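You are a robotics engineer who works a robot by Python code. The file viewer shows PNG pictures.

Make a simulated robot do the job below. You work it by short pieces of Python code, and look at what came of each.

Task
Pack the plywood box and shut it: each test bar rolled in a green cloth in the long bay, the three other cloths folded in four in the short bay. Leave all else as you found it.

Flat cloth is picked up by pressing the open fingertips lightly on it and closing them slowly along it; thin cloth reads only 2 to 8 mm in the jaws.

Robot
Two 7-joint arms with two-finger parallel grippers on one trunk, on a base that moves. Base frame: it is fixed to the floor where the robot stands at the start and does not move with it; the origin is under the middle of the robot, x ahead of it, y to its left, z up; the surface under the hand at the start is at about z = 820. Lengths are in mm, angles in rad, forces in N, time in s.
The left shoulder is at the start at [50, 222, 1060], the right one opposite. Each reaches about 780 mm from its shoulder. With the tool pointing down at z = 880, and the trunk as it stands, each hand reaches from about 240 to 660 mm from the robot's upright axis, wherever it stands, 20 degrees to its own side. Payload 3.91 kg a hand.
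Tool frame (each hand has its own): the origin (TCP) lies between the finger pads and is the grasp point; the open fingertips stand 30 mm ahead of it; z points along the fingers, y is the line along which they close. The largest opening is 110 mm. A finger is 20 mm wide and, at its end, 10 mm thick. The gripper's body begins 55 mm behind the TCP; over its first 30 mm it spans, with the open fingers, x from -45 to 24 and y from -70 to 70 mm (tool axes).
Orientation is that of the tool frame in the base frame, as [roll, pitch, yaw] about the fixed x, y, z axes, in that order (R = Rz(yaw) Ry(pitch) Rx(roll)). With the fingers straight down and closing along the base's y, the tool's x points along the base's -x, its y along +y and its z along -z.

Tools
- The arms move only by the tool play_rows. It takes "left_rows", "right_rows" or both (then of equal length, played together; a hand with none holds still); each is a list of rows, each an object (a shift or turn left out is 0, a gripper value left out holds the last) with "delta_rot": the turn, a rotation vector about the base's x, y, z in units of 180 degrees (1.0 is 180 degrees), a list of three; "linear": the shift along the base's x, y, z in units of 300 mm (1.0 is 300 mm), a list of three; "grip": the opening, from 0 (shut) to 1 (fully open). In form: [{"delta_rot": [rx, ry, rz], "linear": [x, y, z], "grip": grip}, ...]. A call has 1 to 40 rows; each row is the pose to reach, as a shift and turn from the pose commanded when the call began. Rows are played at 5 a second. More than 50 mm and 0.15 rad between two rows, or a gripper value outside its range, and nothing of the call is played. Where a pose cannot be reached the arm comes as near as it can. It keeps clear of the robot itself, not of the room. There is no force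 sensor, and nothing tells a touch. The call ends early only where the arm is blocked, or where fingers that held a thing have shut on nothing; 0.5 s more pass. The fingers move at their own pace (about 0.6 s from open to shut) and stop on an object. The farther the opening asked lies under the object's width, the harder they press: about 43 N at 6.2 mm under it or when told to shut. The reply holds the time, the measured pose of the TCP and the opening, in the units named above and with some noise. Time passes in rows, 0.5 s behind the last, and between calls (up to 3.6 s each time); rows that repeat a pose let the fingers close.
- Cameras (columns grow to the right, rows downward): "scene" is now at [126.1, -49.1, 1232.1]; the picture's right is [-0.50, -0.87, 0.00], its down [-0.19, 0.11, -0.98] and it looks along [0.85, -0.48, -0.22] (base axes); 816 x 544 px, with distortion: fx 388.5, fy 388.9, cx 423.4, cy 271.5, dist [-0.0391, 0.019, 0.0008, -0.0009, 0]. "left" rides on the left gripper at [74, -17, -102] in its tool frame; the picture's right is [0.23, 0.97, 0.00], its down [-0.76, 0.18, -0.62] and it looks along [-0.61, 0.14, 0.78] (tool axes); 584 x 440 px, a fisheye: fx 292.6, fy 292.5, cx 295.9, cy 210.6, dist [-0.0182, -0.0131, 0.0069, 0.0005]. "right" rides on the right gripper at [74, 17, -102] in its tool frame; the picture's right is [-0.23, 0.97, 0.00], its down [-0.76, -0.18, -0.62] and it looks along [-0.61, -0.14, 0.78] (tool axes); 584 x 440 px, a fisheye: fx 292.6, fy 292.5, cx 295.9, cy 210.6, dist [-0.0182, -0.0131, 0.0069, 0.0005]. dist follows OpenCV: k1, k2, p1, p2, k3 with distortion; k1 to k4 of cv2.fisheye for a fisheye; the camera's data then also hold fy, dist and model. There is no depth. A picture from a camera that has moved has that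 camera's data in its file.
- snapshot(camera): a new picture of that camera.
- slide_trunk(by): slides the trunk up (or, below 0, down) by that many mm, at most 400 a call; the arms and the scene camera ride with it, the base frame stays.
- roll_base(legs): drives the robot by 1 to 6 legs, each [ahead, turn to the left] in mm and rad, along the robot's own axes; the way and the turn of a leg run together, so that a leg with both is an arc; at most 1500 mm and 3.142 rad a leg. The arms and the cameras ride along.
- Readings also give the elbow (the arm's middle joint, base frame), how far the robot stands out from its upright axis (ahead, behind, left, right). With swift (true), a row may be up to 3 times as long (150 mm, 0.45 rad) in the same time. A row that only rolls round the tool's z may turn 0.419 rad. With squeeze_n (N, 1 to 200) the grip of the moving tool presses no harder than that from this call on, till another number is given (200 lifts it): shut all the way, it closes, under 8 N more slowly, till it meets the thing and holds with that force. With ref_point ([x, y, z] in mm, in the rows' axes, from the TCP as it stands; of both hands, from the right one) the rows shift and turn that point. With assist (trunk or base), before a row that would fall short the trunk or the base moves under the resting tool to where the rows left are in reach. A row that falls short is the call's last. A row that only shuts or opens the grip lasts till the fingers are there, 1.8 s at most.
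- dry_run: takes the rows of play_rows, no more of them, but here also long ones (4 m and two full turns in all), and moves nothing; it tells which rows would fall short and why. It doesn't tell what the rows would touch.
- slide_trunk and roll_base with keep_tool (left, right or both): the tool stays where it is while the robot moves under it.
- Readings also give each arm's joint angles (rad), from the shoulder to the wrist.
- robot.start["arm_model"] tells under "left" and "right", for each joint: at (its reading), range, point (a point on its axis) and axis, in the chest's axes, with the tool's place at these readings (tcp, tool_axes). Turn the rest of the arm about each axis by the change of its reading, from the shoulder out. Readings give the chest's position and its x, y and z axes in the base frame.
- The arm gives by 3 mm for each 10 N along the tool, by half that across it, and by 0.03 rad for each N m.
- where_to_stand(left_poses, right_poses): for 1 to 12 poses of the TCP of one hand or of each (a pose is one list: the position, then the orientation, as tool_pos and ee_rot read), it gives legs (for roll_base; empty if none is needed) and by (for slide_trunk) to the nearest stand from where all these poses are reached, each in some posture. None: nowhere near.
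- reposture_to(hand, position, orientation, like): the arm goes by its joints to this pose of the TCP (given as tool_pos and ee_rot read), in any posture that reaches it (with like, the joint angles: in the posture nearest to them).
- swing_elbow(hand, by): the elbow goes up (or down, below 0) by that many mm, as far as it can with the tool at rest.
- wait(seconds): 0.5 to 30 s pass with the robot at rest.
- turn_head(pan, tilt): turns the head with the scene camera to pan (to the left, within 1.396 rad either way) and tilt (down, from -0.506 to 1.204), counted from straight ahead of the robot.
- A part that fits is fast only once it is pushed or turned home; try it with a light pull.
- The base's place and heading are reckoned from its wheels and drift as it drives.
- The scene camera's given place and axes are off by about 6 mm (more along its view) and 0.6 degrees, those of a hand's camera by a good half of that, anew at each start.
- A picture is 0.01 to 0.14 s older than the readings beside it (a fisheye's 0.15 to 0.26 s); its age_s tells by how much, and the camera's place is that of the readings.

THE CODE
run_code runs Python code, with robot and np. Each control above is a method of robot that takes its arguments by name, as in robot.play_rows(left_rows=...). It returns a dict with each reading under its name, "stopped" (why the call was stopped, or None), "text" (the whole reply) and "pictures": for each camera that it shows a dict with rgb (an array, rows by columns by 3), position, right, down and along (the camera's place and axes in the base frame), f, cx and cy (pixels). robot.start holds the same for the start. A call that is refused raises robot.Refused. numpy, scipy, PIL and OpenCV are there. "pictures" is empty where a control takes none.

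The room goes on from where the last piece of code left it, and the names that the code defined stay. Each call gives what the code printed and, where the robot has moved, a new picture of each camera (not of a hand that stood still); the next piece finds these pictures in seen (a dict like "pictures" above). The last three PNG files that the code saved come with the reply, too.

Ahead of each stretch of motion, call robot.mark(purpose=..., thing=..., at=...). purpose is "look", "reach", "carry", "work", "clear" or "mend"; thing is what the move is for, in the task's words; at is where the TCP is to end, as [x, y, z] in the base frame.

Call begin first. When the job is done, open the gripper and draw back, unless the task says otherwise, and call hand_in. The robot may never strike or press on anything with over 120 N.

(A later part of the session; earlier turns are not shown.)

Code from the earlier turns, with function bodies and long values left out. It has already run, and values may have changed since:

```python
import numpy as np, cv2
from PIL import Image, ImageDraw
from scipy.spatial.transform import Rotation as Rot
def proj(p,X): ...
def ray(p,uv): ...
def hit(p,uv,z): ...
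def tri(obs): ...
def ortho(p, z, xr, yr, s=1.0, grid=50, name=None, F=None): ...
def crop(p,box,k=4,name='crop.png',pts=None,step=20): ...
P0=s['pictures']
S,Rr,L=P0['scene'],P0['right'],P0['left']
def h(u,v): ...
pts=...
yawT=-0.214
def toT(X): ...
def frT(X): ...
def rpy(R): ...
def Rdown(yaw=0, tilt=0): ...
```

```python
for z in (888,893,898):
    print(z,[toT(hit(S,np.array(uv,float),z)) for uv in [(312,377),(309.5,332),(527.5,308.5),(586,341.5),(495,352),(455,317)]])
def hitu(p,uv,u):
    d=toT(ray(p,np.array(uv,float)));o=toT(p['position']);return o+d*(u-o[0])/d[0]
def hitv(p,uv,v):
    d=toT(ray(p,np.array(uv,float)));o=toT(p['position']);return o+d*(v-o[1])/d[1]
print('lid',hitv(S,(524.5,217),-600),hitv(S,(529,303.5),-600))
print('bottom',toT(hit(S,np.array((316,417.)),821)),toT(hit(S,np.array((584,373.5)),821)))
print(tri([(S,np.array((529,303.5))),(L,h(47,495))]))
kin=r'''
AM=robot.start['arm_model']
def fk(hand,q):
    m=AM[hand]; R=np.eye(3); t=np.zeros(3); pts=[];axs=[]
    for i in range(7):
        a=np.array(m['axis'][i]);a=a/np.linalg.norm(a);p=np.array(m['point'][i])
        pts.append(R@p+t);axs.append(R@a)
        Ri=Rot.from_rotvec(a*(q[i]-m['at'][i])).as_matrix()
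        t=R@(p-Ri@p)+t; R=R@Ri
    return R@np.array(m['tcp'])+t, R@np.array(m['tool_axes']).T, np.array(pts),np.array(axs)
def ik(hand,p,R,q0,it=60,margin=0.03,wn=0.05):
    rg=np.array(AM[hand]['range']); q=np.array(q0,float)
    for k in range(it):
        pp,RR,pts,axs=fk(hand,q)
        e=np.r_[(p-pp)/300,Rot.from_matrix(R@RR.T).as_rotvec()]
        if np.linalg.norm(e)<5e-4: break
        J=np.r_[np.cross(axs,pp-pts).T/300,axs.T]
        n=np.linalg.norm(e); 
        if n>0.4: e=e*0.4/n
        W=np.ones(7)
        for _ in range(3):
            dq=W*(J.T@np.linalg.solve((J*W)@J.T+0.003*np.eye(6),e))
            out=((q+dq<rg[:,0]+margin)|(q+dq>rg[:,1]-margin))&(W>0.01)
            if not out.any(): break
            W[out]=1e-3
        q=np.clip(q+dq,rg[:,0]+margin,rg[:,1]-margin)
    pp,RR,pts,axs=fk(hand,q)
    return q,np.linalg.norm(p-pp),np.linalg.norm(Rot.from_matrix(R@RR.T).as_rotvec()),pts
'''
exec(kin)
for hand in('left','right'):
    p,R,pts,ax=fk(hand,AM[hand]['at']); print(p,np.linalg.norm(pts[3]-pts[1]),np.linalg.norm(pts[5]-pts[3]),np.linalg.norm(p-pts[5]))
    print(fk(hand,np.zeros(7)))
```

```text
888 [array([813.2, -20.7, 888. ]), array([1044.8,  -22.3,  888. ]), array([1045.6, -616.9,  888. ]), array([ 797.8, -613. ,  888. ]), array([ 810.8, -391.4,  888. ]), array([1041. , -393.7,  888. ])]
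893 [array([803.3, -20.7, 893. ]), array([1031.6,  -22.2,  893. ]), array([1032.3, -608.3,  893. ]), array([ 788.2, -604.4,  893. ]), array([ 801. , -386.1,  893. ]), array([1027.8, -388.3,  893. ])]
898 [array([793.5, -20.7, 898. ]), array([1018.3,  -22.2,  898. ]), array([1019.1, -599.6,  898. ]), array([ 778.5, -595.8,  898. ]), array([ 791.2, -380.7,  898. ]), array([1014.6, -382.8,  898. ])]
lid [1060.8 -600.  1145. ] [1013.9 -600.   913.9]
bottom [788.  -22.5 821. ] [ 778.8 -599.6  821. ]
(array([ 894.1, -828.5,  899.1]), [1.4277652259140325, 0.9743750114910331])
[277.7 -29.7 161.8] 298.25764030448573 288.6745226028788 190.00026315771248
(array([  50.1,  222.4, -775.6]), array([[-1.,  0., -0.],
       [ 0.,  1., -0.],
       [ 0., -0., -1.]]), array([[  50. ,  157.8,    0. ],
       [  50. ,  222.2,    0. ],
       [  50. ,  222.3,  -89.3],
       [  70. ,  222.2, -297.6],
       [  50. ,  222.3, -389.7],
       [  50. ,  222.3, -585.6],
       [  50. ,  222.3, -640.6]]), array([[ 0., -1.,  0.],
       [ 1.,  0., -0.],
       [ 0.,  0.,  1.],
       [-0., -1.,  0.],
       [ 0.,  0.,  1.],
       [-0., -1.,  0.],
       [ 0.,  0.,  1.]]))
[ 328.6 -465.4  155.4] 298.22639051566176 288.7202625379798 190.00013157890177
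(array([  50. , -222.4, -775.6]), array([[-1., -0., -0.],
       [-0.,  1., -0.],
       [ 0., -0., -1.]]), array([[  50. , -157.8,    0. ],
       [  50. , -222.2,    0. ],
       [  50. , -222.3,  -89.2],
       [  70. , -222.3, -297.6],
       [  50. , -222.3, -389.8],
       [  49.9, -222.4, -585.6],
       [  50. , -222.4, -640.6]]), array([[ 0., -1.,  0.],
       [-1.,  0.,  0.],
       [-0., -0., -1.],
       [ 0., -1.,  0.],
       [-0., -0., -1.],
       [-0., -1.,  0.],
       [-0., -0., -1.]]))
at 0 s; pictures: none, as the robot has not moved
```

```python
def stand_from(legs,st=(0.3,-2.1,-0.001)):
    x,y,th=st
    for a,t in legs:
        if abs(t)<1e-6: x+=a*np.cos(th);y+=a*np.sin(th)
        else:
            x+=a/t*(np.sin(th+t)-np.sin(th)); y-=a/t*(np.cos(th+t)-np.cos(th))
        th+=t
    return x,y,th
res=[]
for u in (760,800,830,860):
  for v in (-150,-350,-550,-720):
    for mode in ('both',):
        pl=list(frT([u,v+120,880]))+list(rpy(Rdown(yawT)))
        pr=list(frT([u,v-120,880]))+list(rpy(Rdown(yawT)))
        try:
            r=robot.where_to_stand(left_poses=[pl],right_poses=[pr])
            if r.get('legs') is None: print(u,v,r['text']); continue
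            x,y,th=stand_from(r['legs']); print(u,v,toT([x,y,0])[:2],round(np.degrees(th-yawT)),r['by'])
        except Exception as e: print(u,v,e)
print(r.keys())
```

```text
760 -150 [236.6 -27.6] -3 0.0
760 -350 [ 242.1 -410.3] -3 0.0
760 -550 [ 242.1 -410.3] -3 0.0
760 -720 [ 216.2 -646.1] -3 0.0
800 -150 [236.6 -27.6] -3 0.0
800 -350 [ 242.1 -410.3] -3 0.0
800 -550 [ 242.1 -410.3] -3 0.0
800 -720 [ 216.2 -646.1] -3 0.0
830 -150 legs: None
by: None
830 -350 legs: None
by: None
830 -550 legs: None
by: None
830 -720 legs: None
by: None
860 -150 legs: None
by: None
860 -350 legs: None
by: None
860 -550 legs: None
by: None
860 -720 legs: None
by: None
dict_keys(['stopped', 'text', 'legs', 'by', 'pictures'])
at 0 s; pictures: scene
```

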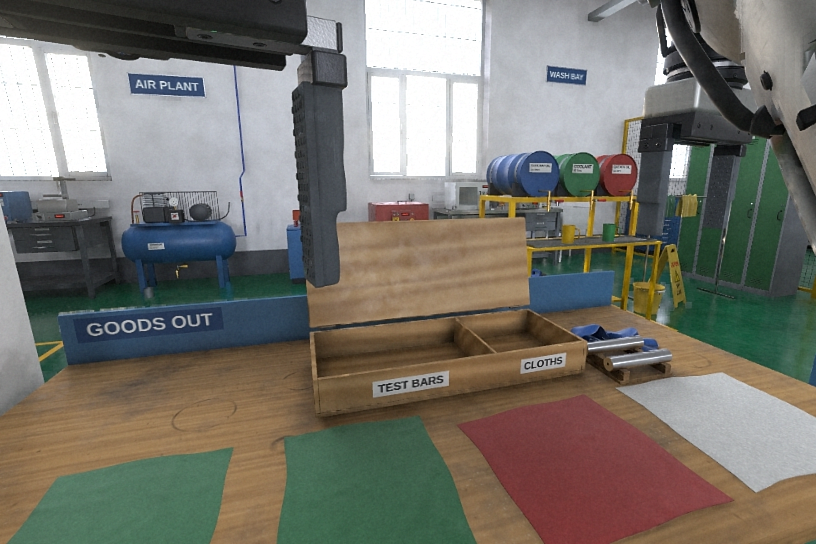

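```python
def RT(yaw=0,tu=0,tv=0):
    # orientation in table frame. yaw 0: camera toward the robot (-u), closing along v.
    # tu: fingertips swing toward +u; tv: fingertips swing toward +v (degrees)
    return (Rot.from_euler('x',tv,degrees=True)*Rot.from_euler('y',-tu,degrees=True)*Rot.from_euler('z',yaw,degrees=True)).as_matrix()@np.diag([-1.,1,-1])
def tochest(stand,p,R,zc=1060):
    Rz=Rot.from_euler('z',stand[2],degrees=True).as_matrix()
    return Rz.T@(np.array(p,float)-[stand[0],stand[1],zc]),Rz.T@R
def track(hand,stand,wps,q0,zc=1060,n=8,verbose=True):
    q=np.array(q0,float); p0,R0,_,_=fk(hand,q); out=[]
    for p,R in wps:
        p1,R1=tochest(stand,p,R,zc); rv=Rot.from_matrix(R1@R0.T).as_rotvec()
        worst=0
        for s_ in np.linspace(0,1,n+1)[1:]:
            q,ep,er,pts=ik(hand,p0+(p1-p0)*s_,Rot.from_rotvec(rv*s_).as_matrix()@R0,q); worst=max(worst,ep,er*300)
        p0,R0=p1,R1
        if verbose: print(hand,np.array(p,float),'err %.1f worst %.1f'%(ep,worst),np.round(q,2).tolist(),'elbow',pts[3]+[0,0,zc],'reach %.0f'%np.linalg.norm(pts[5]-pts[1]))
    return q
print(toT(hit(S,np.array((607.3,363.3)),860)),toT(hit(S,np.array((667,354.5)),860)),toT(hit(S,np.array((640,341)),860)))
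for stand in [(200,-500,-25),(200,-560,-15)]:
  print(stand)
  for yl in (90,-90):
    track('left',stand,[([810,-712,960],RT(yl,15)),([810,-712,878],RT(yl,15))],AM['left']['at'])
  for yl in (90,-90):
    track('right',stand,[([730,-712,960],RT(yl,10)),([730,-712,878],RT(yl,10))],AM['right']['at'])
```

```text
[ 739.9 -623.7  860. ] [ 733.2 -785.3  860. ] [ 813.  -789.9  860. ]
(200, -500, -25)
left [ 810. -712.  960.] err 0.1 worst 0.1 [1.88, -0.19, -2.46, 0.4, -0.79, 1.38, -0.69] elbow [ 330.8  154.2 1134.1] reach 582
left [ 810. -712.  878.] err 0.1 worst 0.1 [1.79, -0.16, -2.5, 0.52, -0.83, 1.2, -0.61] elbow [ 338.2  162.1 1107.8] reach 576
left [ 810. -712.  960.] err 191.6 worst 220.5 [1.82, 0.53, -1.56, 1.16, -1.87, 1.57, -2.97] elbow [ 308.2  355.8 1126.6] reach 511
left [ 810. -712.  878.] err 183.4 worst 217.1 [1.82, 0.46, -1.78, 1.16, -1.88, 1.37, -2.97] elbow [ 317.8  336.9 1123.9] reach 512
right [ 730. -712.  960.] err 83.0 worst 87.9 [1.8, -0.37, 2.54, 0.06, 0.56, 1.62, 1.53] elbow [ 328.  -124.9 1106.6] reach 587
right [ 730. -712.  878.] err 92.1 worst 92.1 [1.63, -0.37, 2.54, 0.06, 0.48, 1.48, 1.52] elbow [ 331.9 -124.9 1061.6] reach 587
right [ 730. -712.  960.] err 237.1 worst 237.1 [2.25, -0.37, 2.54, 1.6, 1.55, 1.03, 2.97] elbow [ 278.9 -124.9 1224.6] reach 437
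right [ 730. -712.  878.] err 234.7 worst 237.0 [2.06, -0.37, 2.54, 1.52, 1.64, 0.93, 2.97] elbow [ 305.7 -124.9 1178.7] reach 452
(200, -560, -15)
left [ 810. -712.  960.] err 0.0 worst 0.1 [1.89, -0.29, -2.51, 0.39, -0.69, 1.35, -0.79] elbow [ 322.7  126.8 1133.9] reach 582
left [ 810. -712.  878.] err 0.1 worst 0.1 [1.8, -0.26, -2.53, 0.52, -0.75, 1.17, -0.71] elbow [ 331.   134.6 1108.4] reach 576
left [ 810. -712.  960.] err 216.0 worst 243.1 [2.23, 0.37, -2.32, 1.23, -1.31, 1.16, -2.97] elbow [ 281.7  316.3 1222.5] reach 501
left [ 810. -712.  878.] err 207.5 worst 239.3 [2.19, 0.21, -2.5, 1.22, -1.32, 0.94, -2.97] elbow [ 297.8  273.4 1217.9] reach 503
right [ 730. -712.  960.] err 53.2 worst 87.7 [1.78, -0.37, 2.54, 0.06, 0.68, 1.65, 1.68] elbow [ 328.6 -124.9 1103.3] reach 587
right [ 730. -712.  878.] err 60.4 worst 60.4 [1.62, -0.37, 2.54, 0.06, 0.62, 1.5, 1.68] elbow [ 331.9 -124.9 1057.2] reach 587
right [ 730. -712.  960.] err 226.3 worst 226.3 [2.32, -0.37, 2.54, 1.79, 1.61, 0.98, 2.97] elbow [ 267.1 -124.9 1239.8] reach 398
right [ 730. -712.  878.] err 224.3 worst 226.2 [2.13, -0.37, 2.54, 1.7, 1.71, 0.91, 2.97] elbow [ 297.5 -124.9 1194.9] reach 416
at 0 s; pictures: none, as the robot has not moved
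```

```python
last=dict(robot.start)
def curpose(hand):
    return np.array(last[hand+'_tool_pos'],float),Rot.from_euler('xyz',last[hand+'_ee_rot']).as_matrix()
def dry_at(stand,zc=1060,**hands):
    # emulate a stand: poses in table frame -> present base frame
    x,y,th=last['robot x, y, heading']; Rz=Rot.from_euler('z',th).as_matrix(); c=np.array([x,y,last['chest position'][2]])
    kw={}
    for hand,wps in hands.items():
        p0,R0=curpose(hand); rows=[]
        for p,R in wps:
            pc,Rc=tochest(stand,p,R,zc); pb=Rz@pc+c; Rb=Rz@Rc
            rows.append({'linear':((pb-p0)/300).tolist(),'delta_rot':(Rot.from_matrix(Rb@R0.T).as_rotvec()/np.pi).tolist()})
        kw[hand+'_rows']=rows
    r=robot.dry_run(**kw); return r
for stand in [(200,-560,-15)]:
  for yl in (90,-90):
    r=dry_at(stand,left=[([810,-712,960],RT(yl,15)),([810,-712,878],RT(yl,15))]); print('L',yl,r['text'])
    r=dry_at(stand,right=[([730,-712,960],RT(yl,10)),([730,-712,878],RT(yl,10))]); print('R',yl,r['text'])
print(r.keys())
```

```text
L 90 every row is in reach
R 90 right hand would fall short: row 1, 2 (row 1: the arm would meet the other arm; short by 322.0 mm and 1.047 rad; another posture of the arm reaches the last pose; with assist the robot looks for a place from which the rows are in reach)
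L -90 left hand would fall short: row 1, 2 (row 1: joint 7 at its end (1 is at the shoulder); short by 140.0 mm and 0.436 rad; another posture of the arm reaches the last pose; with assist the robot looks for a place from which the rows are in reach)
R -90 right hand would fall short: row 1, 2 (row 1: the arm would meet the robot's body; short by 336.0 mm and 0.785 rad; another posture of the arm reaches the last pose; with assist the robot looks for a place from which the rows are in reach)
dict_keys(['stopped', 'text', 'right hand would fall short', 'pictures'])
at 0 s; pictures: scene
```

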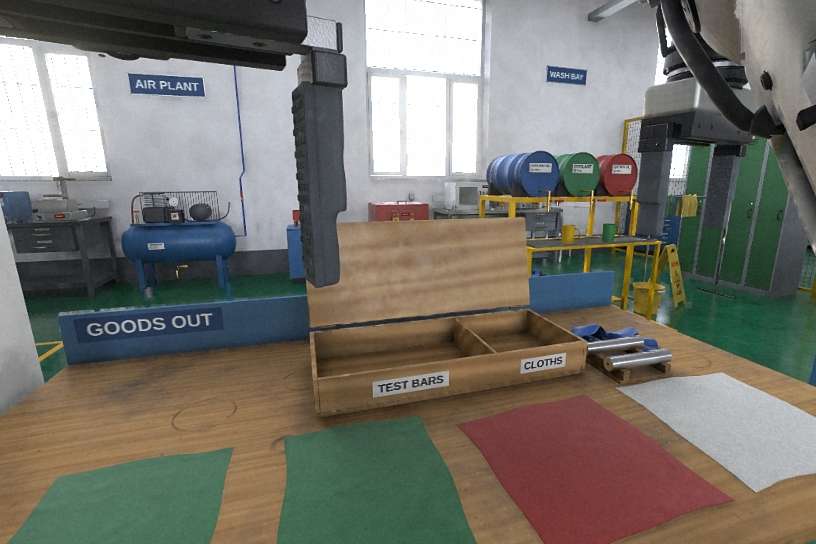

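```python
def upd(r):
    for k,v in r.items():
        if k not in('pictures','text'): last[k]=v
    return r
robot.mark(purpose='look',thing='the way to the test bars',at=last['right_tool_pos'])
r=upd(robot.turn_head(pan=-1.25,tilt=0.8)); print(r['text'])
```

```text
time: 1.5
left_tool_pos: [277.7, -29.7, 1222.1]
left_ee_rot: [-3.14, 0.0, 3.142]
left_opening: 110.0
left_joint angles: [2.716, 0.087, -1.784, 1.311, -0.447, 1.794, -1.909]
left_elbow: [177.0, 229.0, 1330.0]
right_tool_pos: [328.6, -465.4, 1215.7]
right_ee_rot: [-3.142, 0.002, 3.142]
right_opening: 110.0
right_joint angles: [2.705, -0.04, 1.958, 1.201, 0.429, 1.782, 2.091]
right_elbow: [183.0, -229.0, 1327.0]
trunk travel left (down, up): [-302.0, 180.0]
robot x, y, heading: [0.3, -2.1, -0.001]
stands out: [380.0, 290.0, 290.0, 540.0]
chest position: [0.0, 0.0, 1060.3]
chest axes: [[1.0, 0.0, 0.0], [0.0, 1.0, 0.0], [0.0, 0.0, 1.0]]
head pan, tilt: [-1.248, 0.798]
at 1 s; pictures: scene
```

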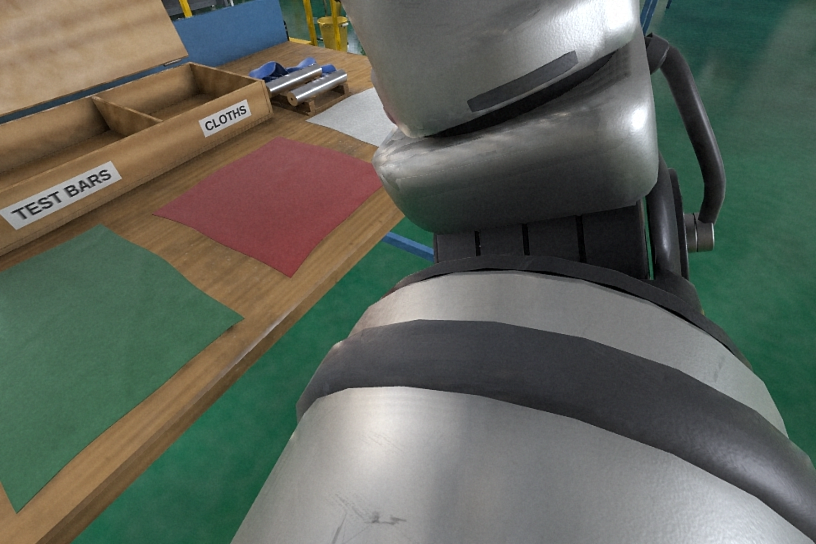

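```python
from scipy.optimize import least_squares
P1=seen['scene']
def standT():
    x,y,th=last['robot x, y, heading']; p=toT([x,y,0]); return np.array([p[0],p[1],np.degrees(th-yawT)])
def plan_legs(goal,mk,x0):
    st=standT(); st=(st[0],st[1],np.radians(st[2]))
    def f(z):
        x,y,th=stand_from(mk(z),st); return [x-goal[0],y-goal[1],(th-np.radians(goal[2]))*500]
    sol=least_squares(f,x0); legs=[[float(a),float(b)] for a,b in mk(sol.x)]
    for i in range(1,len(legs)+1):
        x,y,th=stand_from(legs[:i],st); print('leg',np.round(legs[i-1],3).tolist(),'->',round(x),round(y),round(np.degrees(th)))
    return legs
legs=plan_legs((205,-540,-20),lambda z:[[0,z[0]],[z[1],0],[240,z[2]]],[-1.6,350,1.0])
robot.mark(purpose='reach',thing='test bars',at=frT([810,-712,878]).tolist())
r=upd(robot.roll_base(legs=legs)); print(r['stopped'],standT())
r=upd(robot.turn_head(pan=0.0,tilt=0.6)); print(r['text'])
```

```text
leg [0.0, -1.624] -> 1 -2 -81
leg [366.304, 0.0] -> 59 -364 -81
leg [240.0, 1.062] -> 205 -540 -20
None [ 153.6 -542.5  -21.6]
time: 11.9
left_tool_pos: [250.0, -743.8, 1221.9]
left_ee_rot: [-3.14, 0.0, 2.548]
left_opening: 110.0
left_joint angles: [2.714, 0.087, -1.782, 1.311, -0.449, 1.794, -1.909]
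left_elbow: [312.0, -474.0, 1330.0]
right_tool_pos: [47.9, -1133.0, 1215.6]
right_ee_rot: [3.142, 0.002, 2.547]
right_opening: 110.0
right_joint angles: [2.704, -0.044, 1.955, 1.203, 0.431, 1.782, 2.089]
right_elbow: [61.0, -855.0, 1327.0]
trunk travel left (down, up): [-302.0, 180.0]
robot x, y, heading: [35.1, -562.8, -0.591]
stands out: [380.0, 290.0, 290.0, 540.0]
chest position: [36.3, -563.7, 1060.3]
chest axes: [[0.8284, -0.5601, 0.0], [0.5601, 0.8284, 0.0], [0.0, 0.0, 1.0]]
head pan, tilt: [-0.834, 0.735]
cut short: leg 1
at 12 s; pictures: scene, right, left
```

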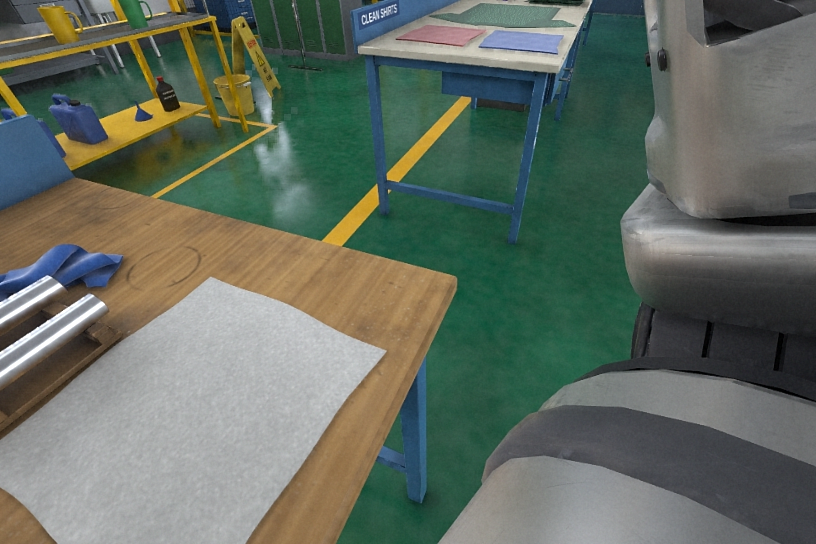

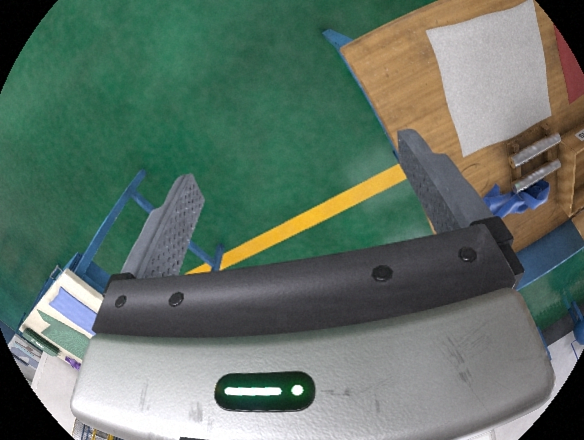

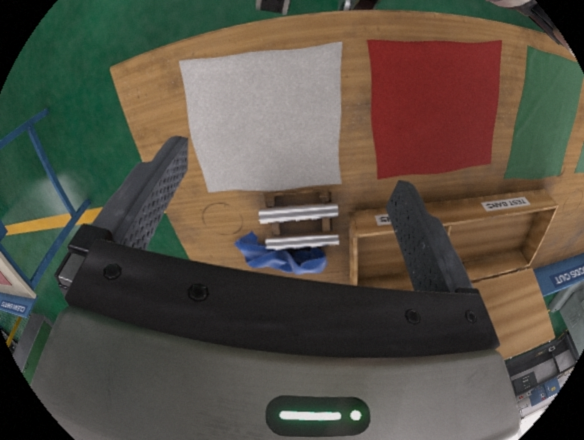

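```python
print({k:v for k,v in r.items() if k not in('pictures','text')})
P2=dict(seen)
for c in P2: print(c,{k:v for k,v in P2[c].items() if k!='rgb'})
ortho(P2['left'],821,(300,1100),(-1100,0),1.2,name='o_left.png',F=frT)
ortho(P2['scene'],821,(300,1100),(-1100,0),1.2,name='o_scene.png',F=frT)
ortho(P0['right'],821,(300,1100),(-1100,0),1.2,name='o_right.png',F=frT)
```

```text
{'stopped': None, 'time': 11.9, 'left_tool_pos': [250.0, -743.8, 1221.9], 'left_ee_rot': [-3.14, 0.0, 2.548], 'left_opening': 110.0, 'left_joint angles': [2.714, 0.087, -1.782, 1.311, -0.449, 1.794, -1.909], 'left_elbow': [312.0, -474.0, 1330.0], 'right_tool_pos': [47.9, -1133.0, 1215.6], 'right_ee_rot': [3.142, 0.002, 2.547], 'right_opening': 110.0, 'right_joint angles': [2.704, -0.044, 1.955, 1.203, 0.431, 1.782, 2.089], 'right_elbow': [61.0, -855.0, 1327.0], 'trunk travel left (down, up)': [-302.0, 180.0], 'robot x, y, heading': [35.1, -562.8, -0.591], 'stands out': [380.0, 290.0, 290.0, 540.0], 'chest position': [36.3, -563.7, 1060.3], 'chest axes': [[0.8284, -0.5601, 0.0], [0.5601, 0.8284, 0.0], [0.0, 0.0, 1.0]], 'head pan, tilt': [-0.834, 0.735], 'cut short': 'leg 1'}
scene {'position': array([  81.9, -673.2, 1183.2]), 'right': array([-1. , -0.1,  0. ]), 'down': array([-0.1,  0.7, -0.7]), 'along': array([ 0.1, -0.7, -0.7]), 'f': 388.5, 'cx': 423.4, 'cy': 271.5, 'fy': 388.9, 'dist': array([-0.,  0.,  0., -0.,  0.]), 'model': 'radial', 'age_s': 0.087}
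right {'position': array([   -2.8, -1077.2,  1316.1]), 'right': array([ 0.7,  0.7, -0. ]), 'down': array([ 0.5, -0.6,  0.6]), 'along': array([ 0.4, -0.5, -0.8]), 'f': 292.6, 'cx': 295.9, 'cy': 210.6, 'fy': 292.5, 'dist': array([-0., -0.,  0.,  0.]), 'model': 'fisheye', 'age_s': 0.162}
left {'position': array([ 178.5, -716.9, 1324.1]), 'right': array([ 0.4,  0.9, -0. ]), 'down': array([ 0.7, -0.3,  0.6]), 'along': array([ 0.6, -0.2, -0.8]), 'f': 292.6, 'cx': 295.9, 'cy': 210.6, 'fy': 292.5, 'dist': array([-0., -0.,  0.,  0.]), 'model': 'fisheye', 'age_s': 0.214}
at 12 s; pictures: o_left.png, o_scene.png, o_right.png
```

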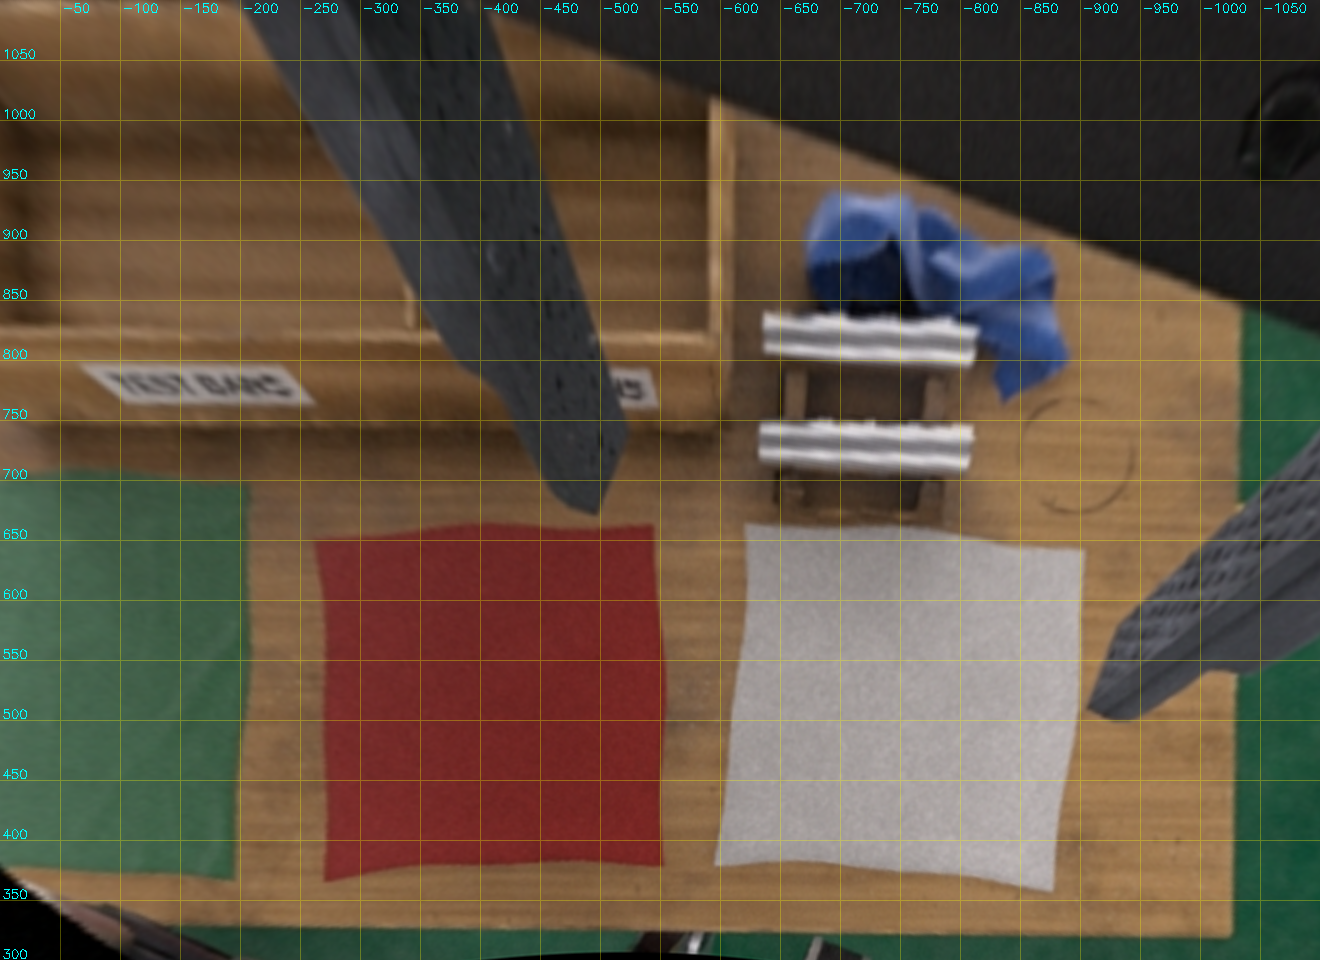

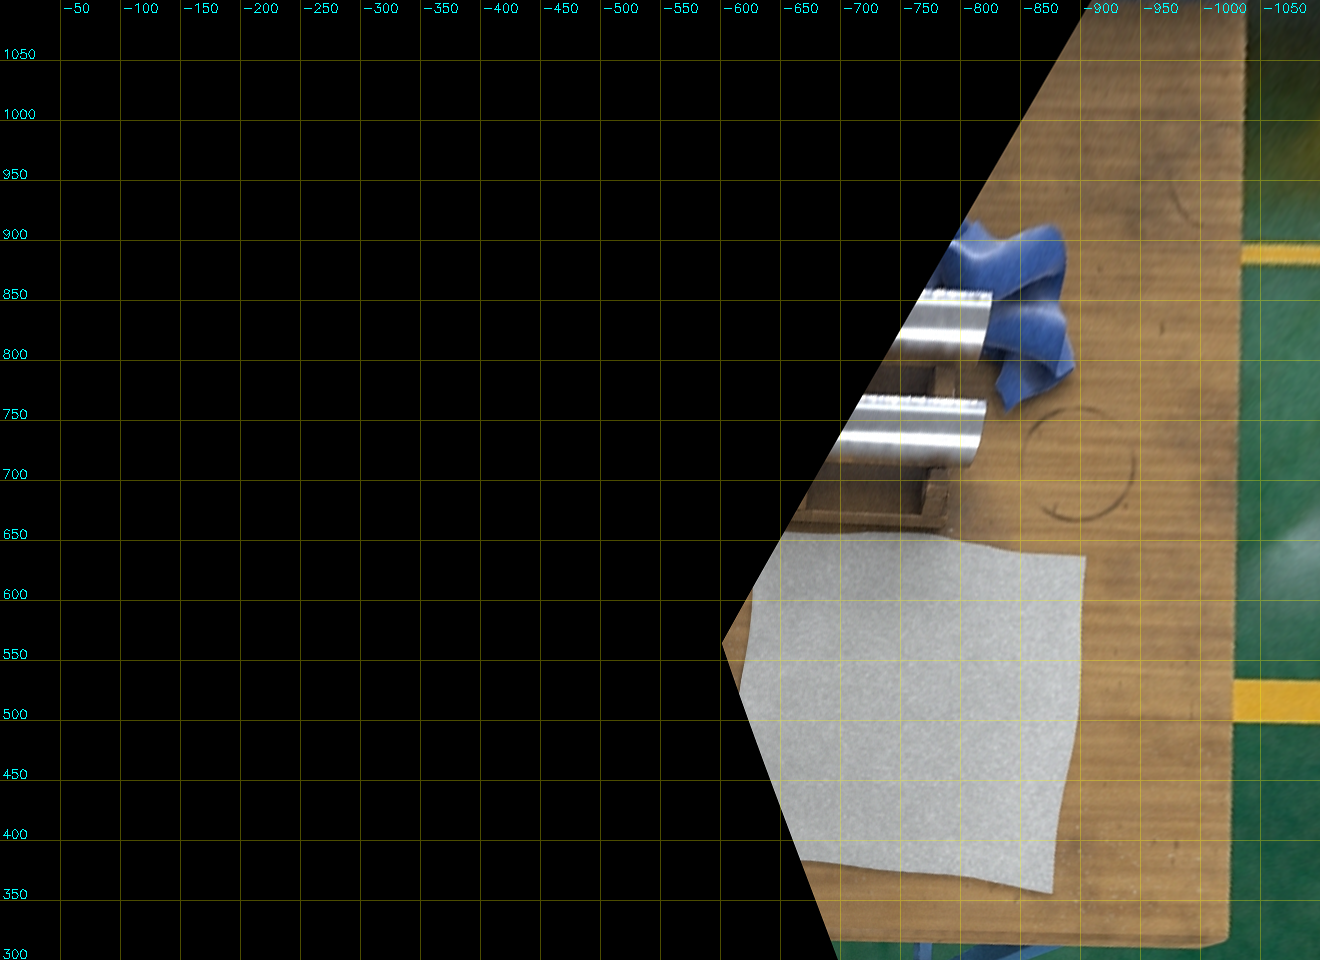

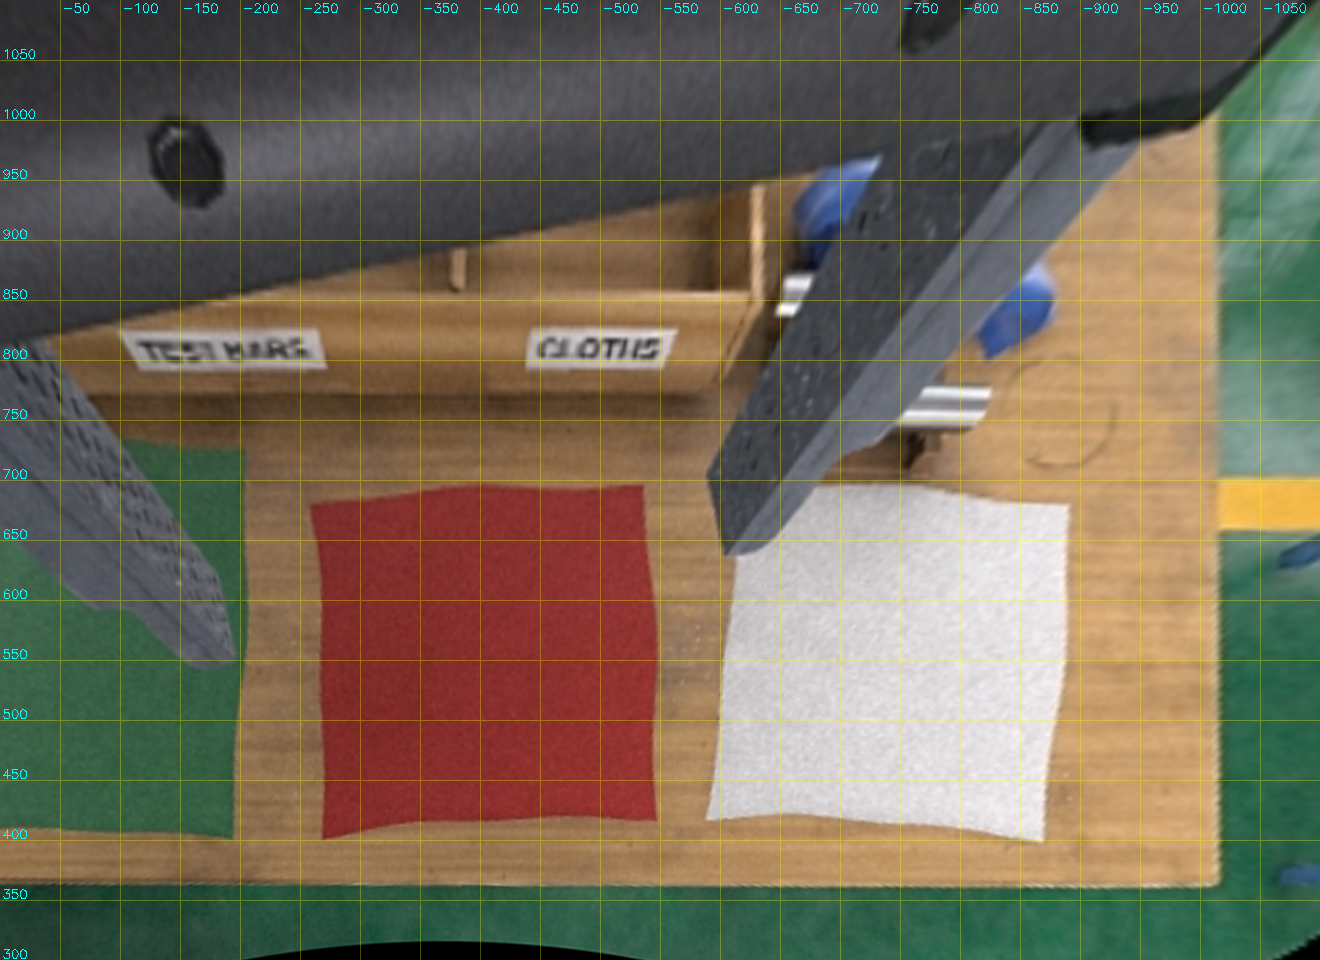

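```python
crop(P2['left'],(225,175,365,285),9,'c1.png',step=10)
crop(P2['right'],(470,110,584,230),8,'c2.png',step=10)
crop(P2['scene'],(0,230,160,430),5,'c3.png',step=10)
```

```text
at 12 s; pictures: c1.png, c2.png, c3.png
```

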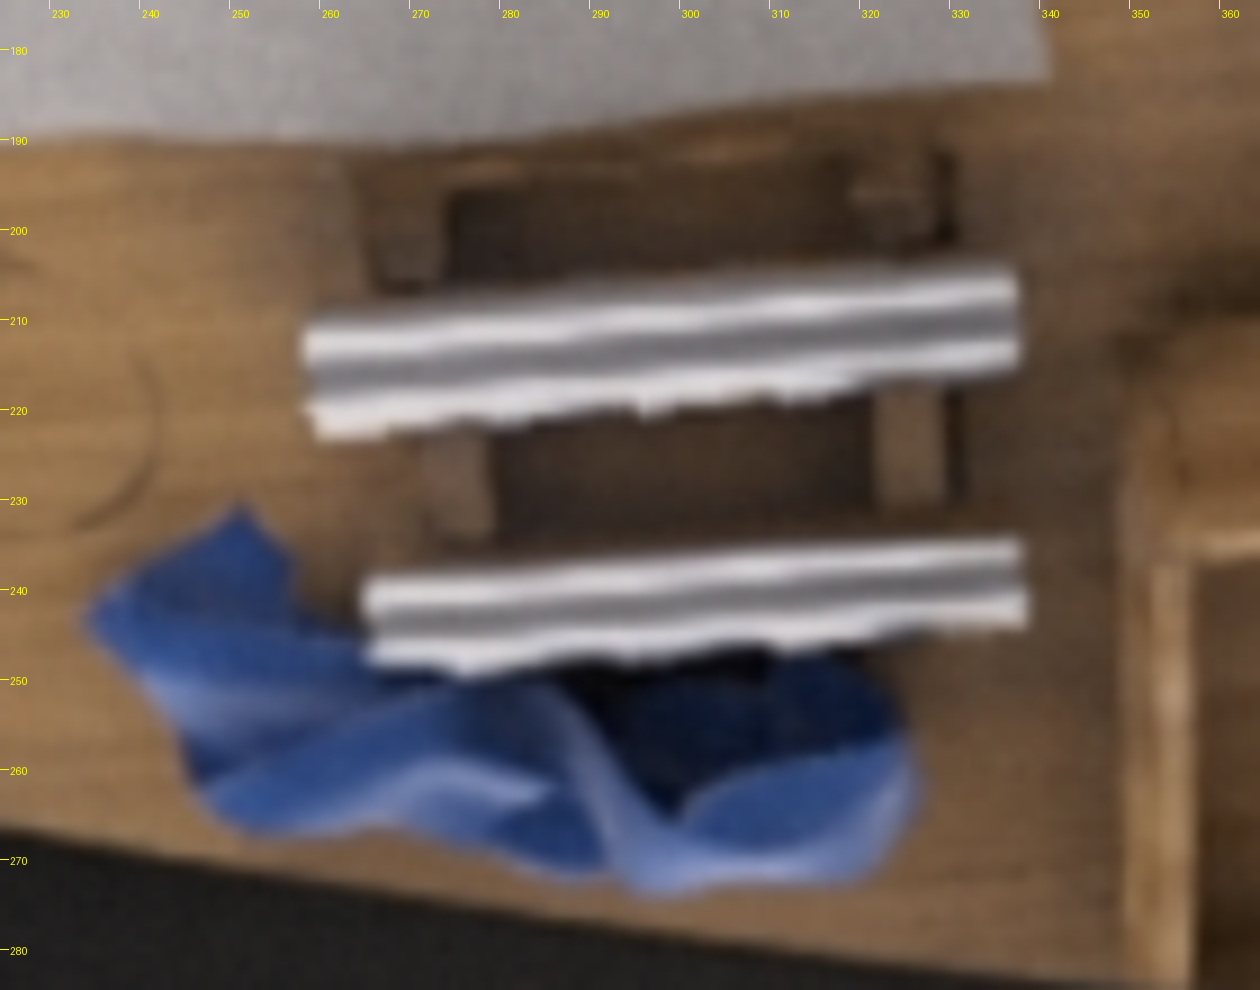

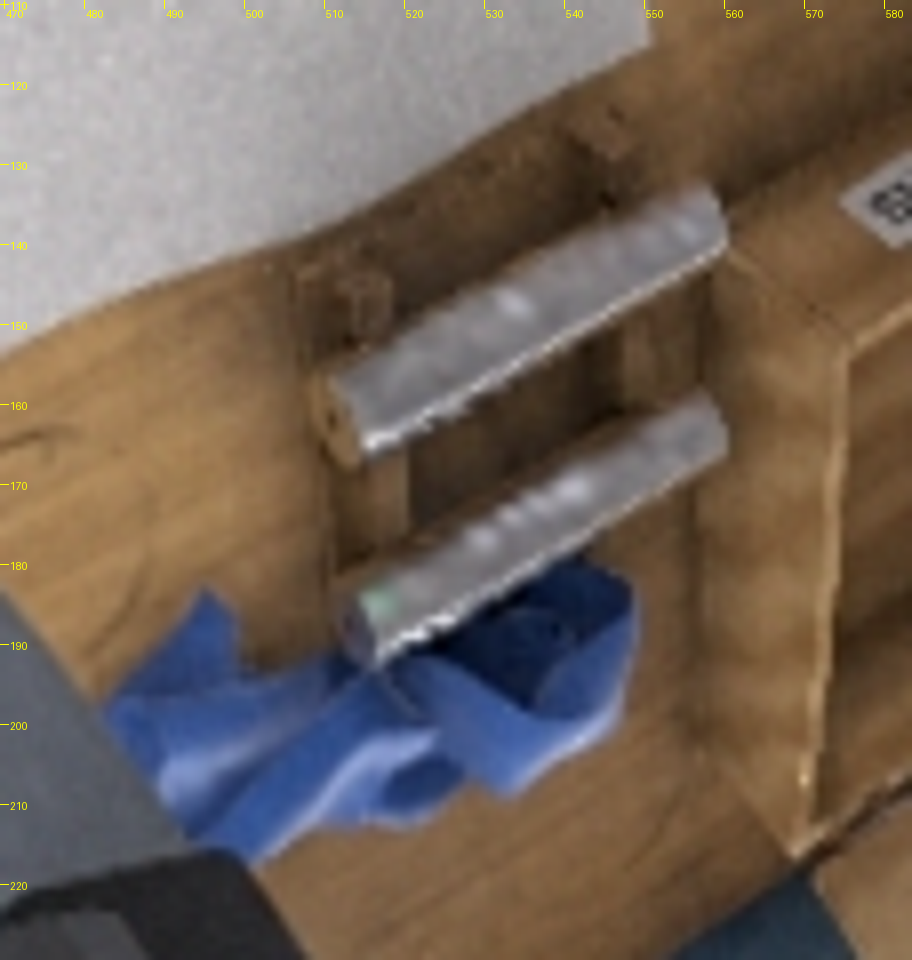

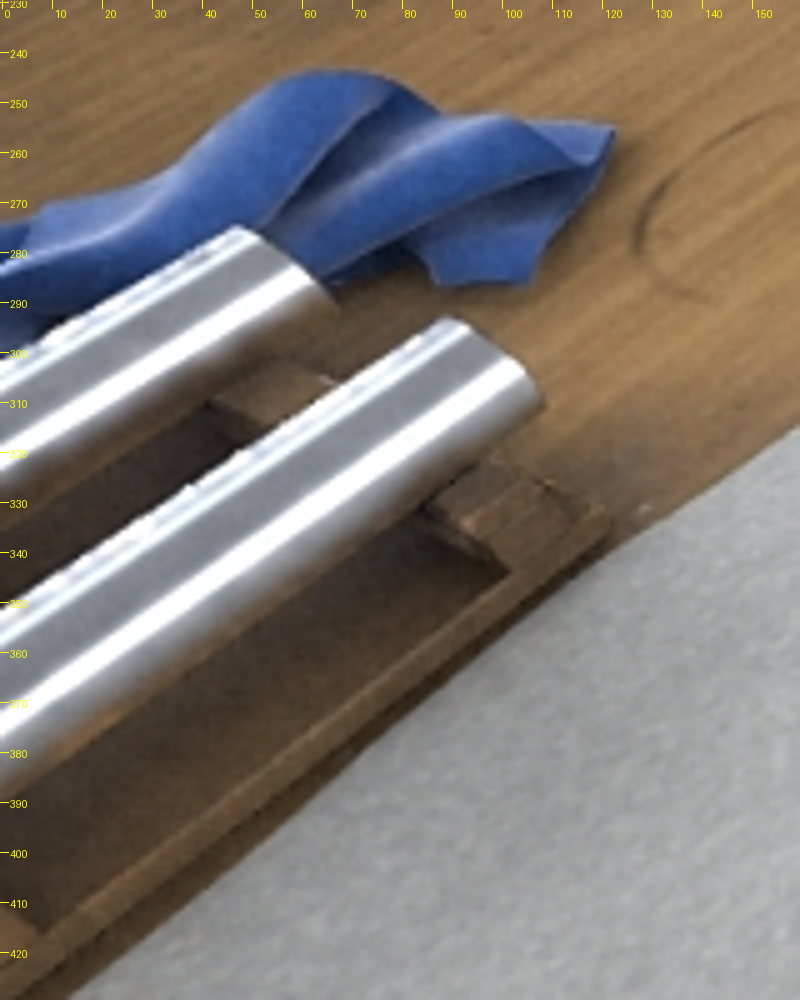

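```python
S,Rr,L=P2['scene'],P2['right'],P2['left']
offT=np.zeros(3)
def toT(X):
    X=np.asarray(X,float)-offT; c,s_=np.cos(yawT),np.sin(yawT)
    return np.stack([c*X[...,0]+s_*X[...,1],-s_*X[...,0]+c*X[...,1],X[...,2]],-1)
def frT(X):
    X=np.asarray(X,float); c,s_=np.cos(yawT),np.sin(yawT)
    return np.stack([c*X[...,0]-s_*X[...,1],s_*X[...,0]+c*X[...,1],X[...,2]],-1)+offT
def register(pairs):
    # pairs: (point as read in the present T frame, its true T coordinates)
    global yawT,offT
    A=np.array([frT([a[0],a[1],0])[:2] for a,b in pairs]); B=np.array([b[:2] for a,b in pairs],float)
    a0,b0=A.mean(0),B.mean(0); a=A-a0;b=B-b0
    yawT=float(np.arctan2((b[:,0]*a[:,1]-b[:,1]*a[:,0]).sum(),(a*b).sum()))
    c,s_=np.cos(yawT),np.sin(yawT)
    offT=np.r_[a0-np.array([[c,-s_],[s_,c]])@b0,0]
    print('yawT',round(yawT,4),'off',offT,'res',[np.round(toT([*x,0])[:2]-y,1).tolist() for x,y in zip(A,B)],'stand',standT())
register([((319,-1027),(362,-1016)),((366,-270),(402,-267)),((379,-553),(417,-546)),((663,-544),(696,-535)),((649,-262),(681,-257)),((643,-903),(680,-891)),((357,-877),(399,-869))])
for nm,o in {'b1r':[(L,(258.7,215.8)),(Rr,(511,161.5)),(S,(98.5,304))],'b1l':[(L,(337.6,209)),(Rr,(558,137.3))],'b2r':[(L,(264.8,242.3)),(Rr,(514.3,186.5)),(S,(56.5,284))],'b2l':[(L,(338.3,238)),(Rr,(558,161.8))],
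  'bluecorner':[(L,(251,230.5)),(Rr,(495,182.7)),(S,(105.5,286))],'white fr':[(L,(208,191.5)),(Rr,(464.5,157)),(S,(212,277.5))]}.items():
    X,e=tri([(p,np.array(u,float)) for p,u in o]); print(nm,toT(X),np.round(e,1),[toT(hit(p,np.array(u,float),860))[:2] for p,u in o])
```

```text
yawT -0.2232 off [-31.4   3.7   0. ] res [[-2.1, -4.6], [-2.1, 3.8], [-1.5, -0.1], [3.5, 0.5], [1.9, 4.4], [2.8, -2.7], [-2.5, -1.3]] stand [ 190.3 -537.7  -21.1]
b1r [ 731.6 -787.4  851.6] [2.4 2.  0.7] [array([ 731.3, -787.1]), array([ 717.3, -792.4]), array([ 718.5, -783.4])]
b1l [ 741.5 -623.7  850.6] [0.9 0.8] [array([ 736.3, -624.7]), array([ 729.4, -632.8])]
b2r [ 805.1 -790.   856.5] [2.1 1.8 0.7] [array([ 808.4, -790.7]), array([ 794.8, -792.5]), array([ 798.3, -788.5])]
b2l [ 821.5 -625.9  850.2] [2.  1.8] [array([ 818.2, -627.1]), array([ 803.2, -636.6])]
bluecorner [ 798.9 -827.1  819.4] [2.  1.7 1.9] [array([ 769.3, -813. ]), array([ 750. , -845.5]), array([ 738.6, -807.6])]
white fr [ 675.  -892.6  822.1] [1.9 0.8 2.9] [array([ 656. , -875.3]), array([ 642.6, -903.2]), array([ 627.5, -866.1])]
at 12 s; pictures: none, as the robot has not moved
```

```python
vis=r'''
from scipy import ndimage as ndi
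def feat(im,col):
    f=im.astype(np.float32)+4; R,G,B=f[...,0],f[...,1],f[...,2]
    if col=='green': return np.log(G/R),0.10
    if col=='red': return np.log(R/G),0.70
    if col=='white': return np.log(B/R),-0.30
    if col=='blue': return np.log(B/R),0.20
def corner_px(p,uv,col,rad=9):
    # refine a cloth corner in the picture: two line fits to the sub-pixel outline
    k=6; x0,y0=int(round(uv[0]))-rad-6,int(round(uv[1]))-rad-6; n=2*rad+13
    if x0<0 or y0<0 or x0+n>p['rgb'].shape[1] or y0+n>p['rgb'].shape[0]: return None
    sub=p['rgb'][y0:y0+n,x0:x0+n].astype(np.float32)
    f,th=feat(sub,col); m=f>th
    if m.sum()<20 or (~m).sum()<20: return None
    a=np.median(sub[ndi.binary_erosion(m,iterations=1)],0); b=np.median(sub[~ndi.binary_dilation(m,iterations=2)],0)
    w=((sub-b)@(a-b))/((a-b)@(a-b))
    W=cv2.resize(w,None,fx=k,fy=k,interpolation=cv2.INTER_CUBIC)>0.5
    W&=cv2.resize(ndi.binary_dilation(m,iterations=2).astype(np.uint8),None,fx=k,fy=k,interpolation=cv2.INTER_NEAREST)>0
    cs,_=cv2.findContours(W.astype(np.uint8),cv2.RETR_EXTERNAL,cv2.CHAIN_APPROX_NONE)
    if not cs: return None
    c=max(cs,key=len)[:,0,:].astype(float); c=(c+.5)/k-.5+[x0,y0]
    cen=c.mean(0); d=np.array(uv)-cen; d/=np.linalg.norm(d)
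    near=np.linalg.norm(c-uv,axis=1)<7
    if not near.any(): return None
    i=np.argmax(np.where(near,c@d,-1e9)); c=np.roll(c,-i,0); r=np.linalg.norm(c-c[0],axis=1)
    L=[]
    for cc,rr in ((c,r),(c[::-1],r[::-1])):
        j=np.argmax(rr>rad); s=cc[:j][rr[:j]>2.0]
        if len(s)<6: return None
        m0=s.mean(0); v=np.linalg.svd(s-m0)[2][1]; L.append((v,v@m0))
    try: return np.linalg.solve(np.array([L[0][0],L[1][0]]),[L[0][1],L[1][1]])
    except: return None
'''
exec(vis)
CT={'g1_nl':('green',(409,348)),'g1_nr':('green',(404,121)),'g1_fl':('green',(735,342)),'g1_fr':('green',(731,110)),
'g2_nl':('green',(405,39)),'g2_nr':('green',(403,-192)),'g2_fl':('green',(741,33)),'g2_fr':('green',(728,-203)),
'r_nl':('red',(403,-267)),'r_nr':('red',(418,-546)),'r_fl':('red',(683,-257)),'r_fr':('red',(698,-535)),
'w_nl':('white',(418,-588)),'w_nr':('white',(399,-869)),'w_fl':('white',(701,-611)),'w_fr':('white',(679,-891))}
def fr0(X): 
    c,s_=np.cos(-0.214),np.sin(-0.214); return np.array([c*X[0]-s_*X[1],s_*X[0]+c*X[1],X[2]])
views=[('scene',P0['scene'],0),('left',P0['left'],0),('right',P0['right'],0),('scene',P1,0),('scene',P2['scene'],1),('left',P2['left'],1),('right',P2['right'],1)]
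OBS=[];tiles=[]
for vi,(c,p,st) in enumerate(views):
    for nm,(col,uv) in CT.items():
        X=(fr0 if st==0 else frT)([uv[0],uv[1],822]); q=proj(p,X)
        if not(0<q[0]<p['rgb'].shape[1] and 0<q[1]<p['rgb'].shape[0]): continue
        q2=corner_px(p,q,col)
        if q2 is None or np.linalg.norm(q2-q)>9: continue
        OBS.append((vi,nm,q2))
        x0,y0=int(q2[0])-12,int(q2[1])-12
        t=Image.fromarray(p['rgb']).crop((x0,y0,x0+25,y0+25)).resize((125,125),Image.BICUBIC); d=ImageDraw.Draw(t)
        a,b=(q2[0]-x0+.5)*5,(q2[1]-y0+.5)*5; d.ellipse([a-2,b-2,a+2,b+2],fill=(255,0,255)); d.text((2,2),f'{len(OBS)-1} v{vi} {nm}',fill=(255,255,0)); tiles.append(t)
W=Image.new('RGB',(125*10,125*((len(tiles)+9)//10)))
for i,t in enumerate(tiles): W.paste(t,(125*(i%10),125*(i//10)))
W.save('c1.png')
crop(P2['left'],(140,120,220,200),10,'a.png',step=10);crop(P2['left'],(370,165,450,245),10,'b.png',step=10)
W=Image.new('RGB',(1600,800));W.paste(Image.open('a.png'),(0,0));W.paste(Image.open('b.png'),(800,0));W.save('c2.png')
crop(P0['right'],(145,160,225,240),10,'a.png',step=10);crop(P0['right'],(380,115,460,195),10,'b.png',step=10)
W=Image.new('RGB',(1600,800));W.paste(Image.open('a.png'),(0,0));W.paste(Image.open('b.png'),(800,0));W.save('c3.png')
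for hand,p in (('left',P0['left']),('right',P0['right'])):
    tp=np.array(robot.start[hand+'_tool_pos']);R=Rot.from_euler('xyz',robot.start[hand+'_ee_rot']).as_matrix()
    print(hand,[(x,y,np.round(proj(p,tp+R@np.array([x,y,30])),1).tolist()) for x in(10,-10) for y in (-65,-55,55,65)])
```

```text
left [(10, -65, [176.5, 129.3]), (10, -55, [194.6, 132.0]), (10, 55, [397.8, 173.9]), (10, 65, [412.8, 177.9]), (-10, -65, [175.8, 162.5]), (-10, -55, [192.7, 165.3]), (-10, 55, [384.1, 202.1]), (-10, 65, [398.7, 205.3])]
right [(10, -65, [177.4, 177.2]), (10, -55, [192.5, 173.1]), (10, 55, [398.6, 130.3]), (10, 65, [416.9, 127.6]), (-10, -65, [191.7, 205.0]), (-10, -55, [206.4, 201.8]), (-10, 55, [400.5, 164.2]), (-10, 65, [417.6, 161.3])]
at 12 s; pictures: a.png, b.png, c3.png
```

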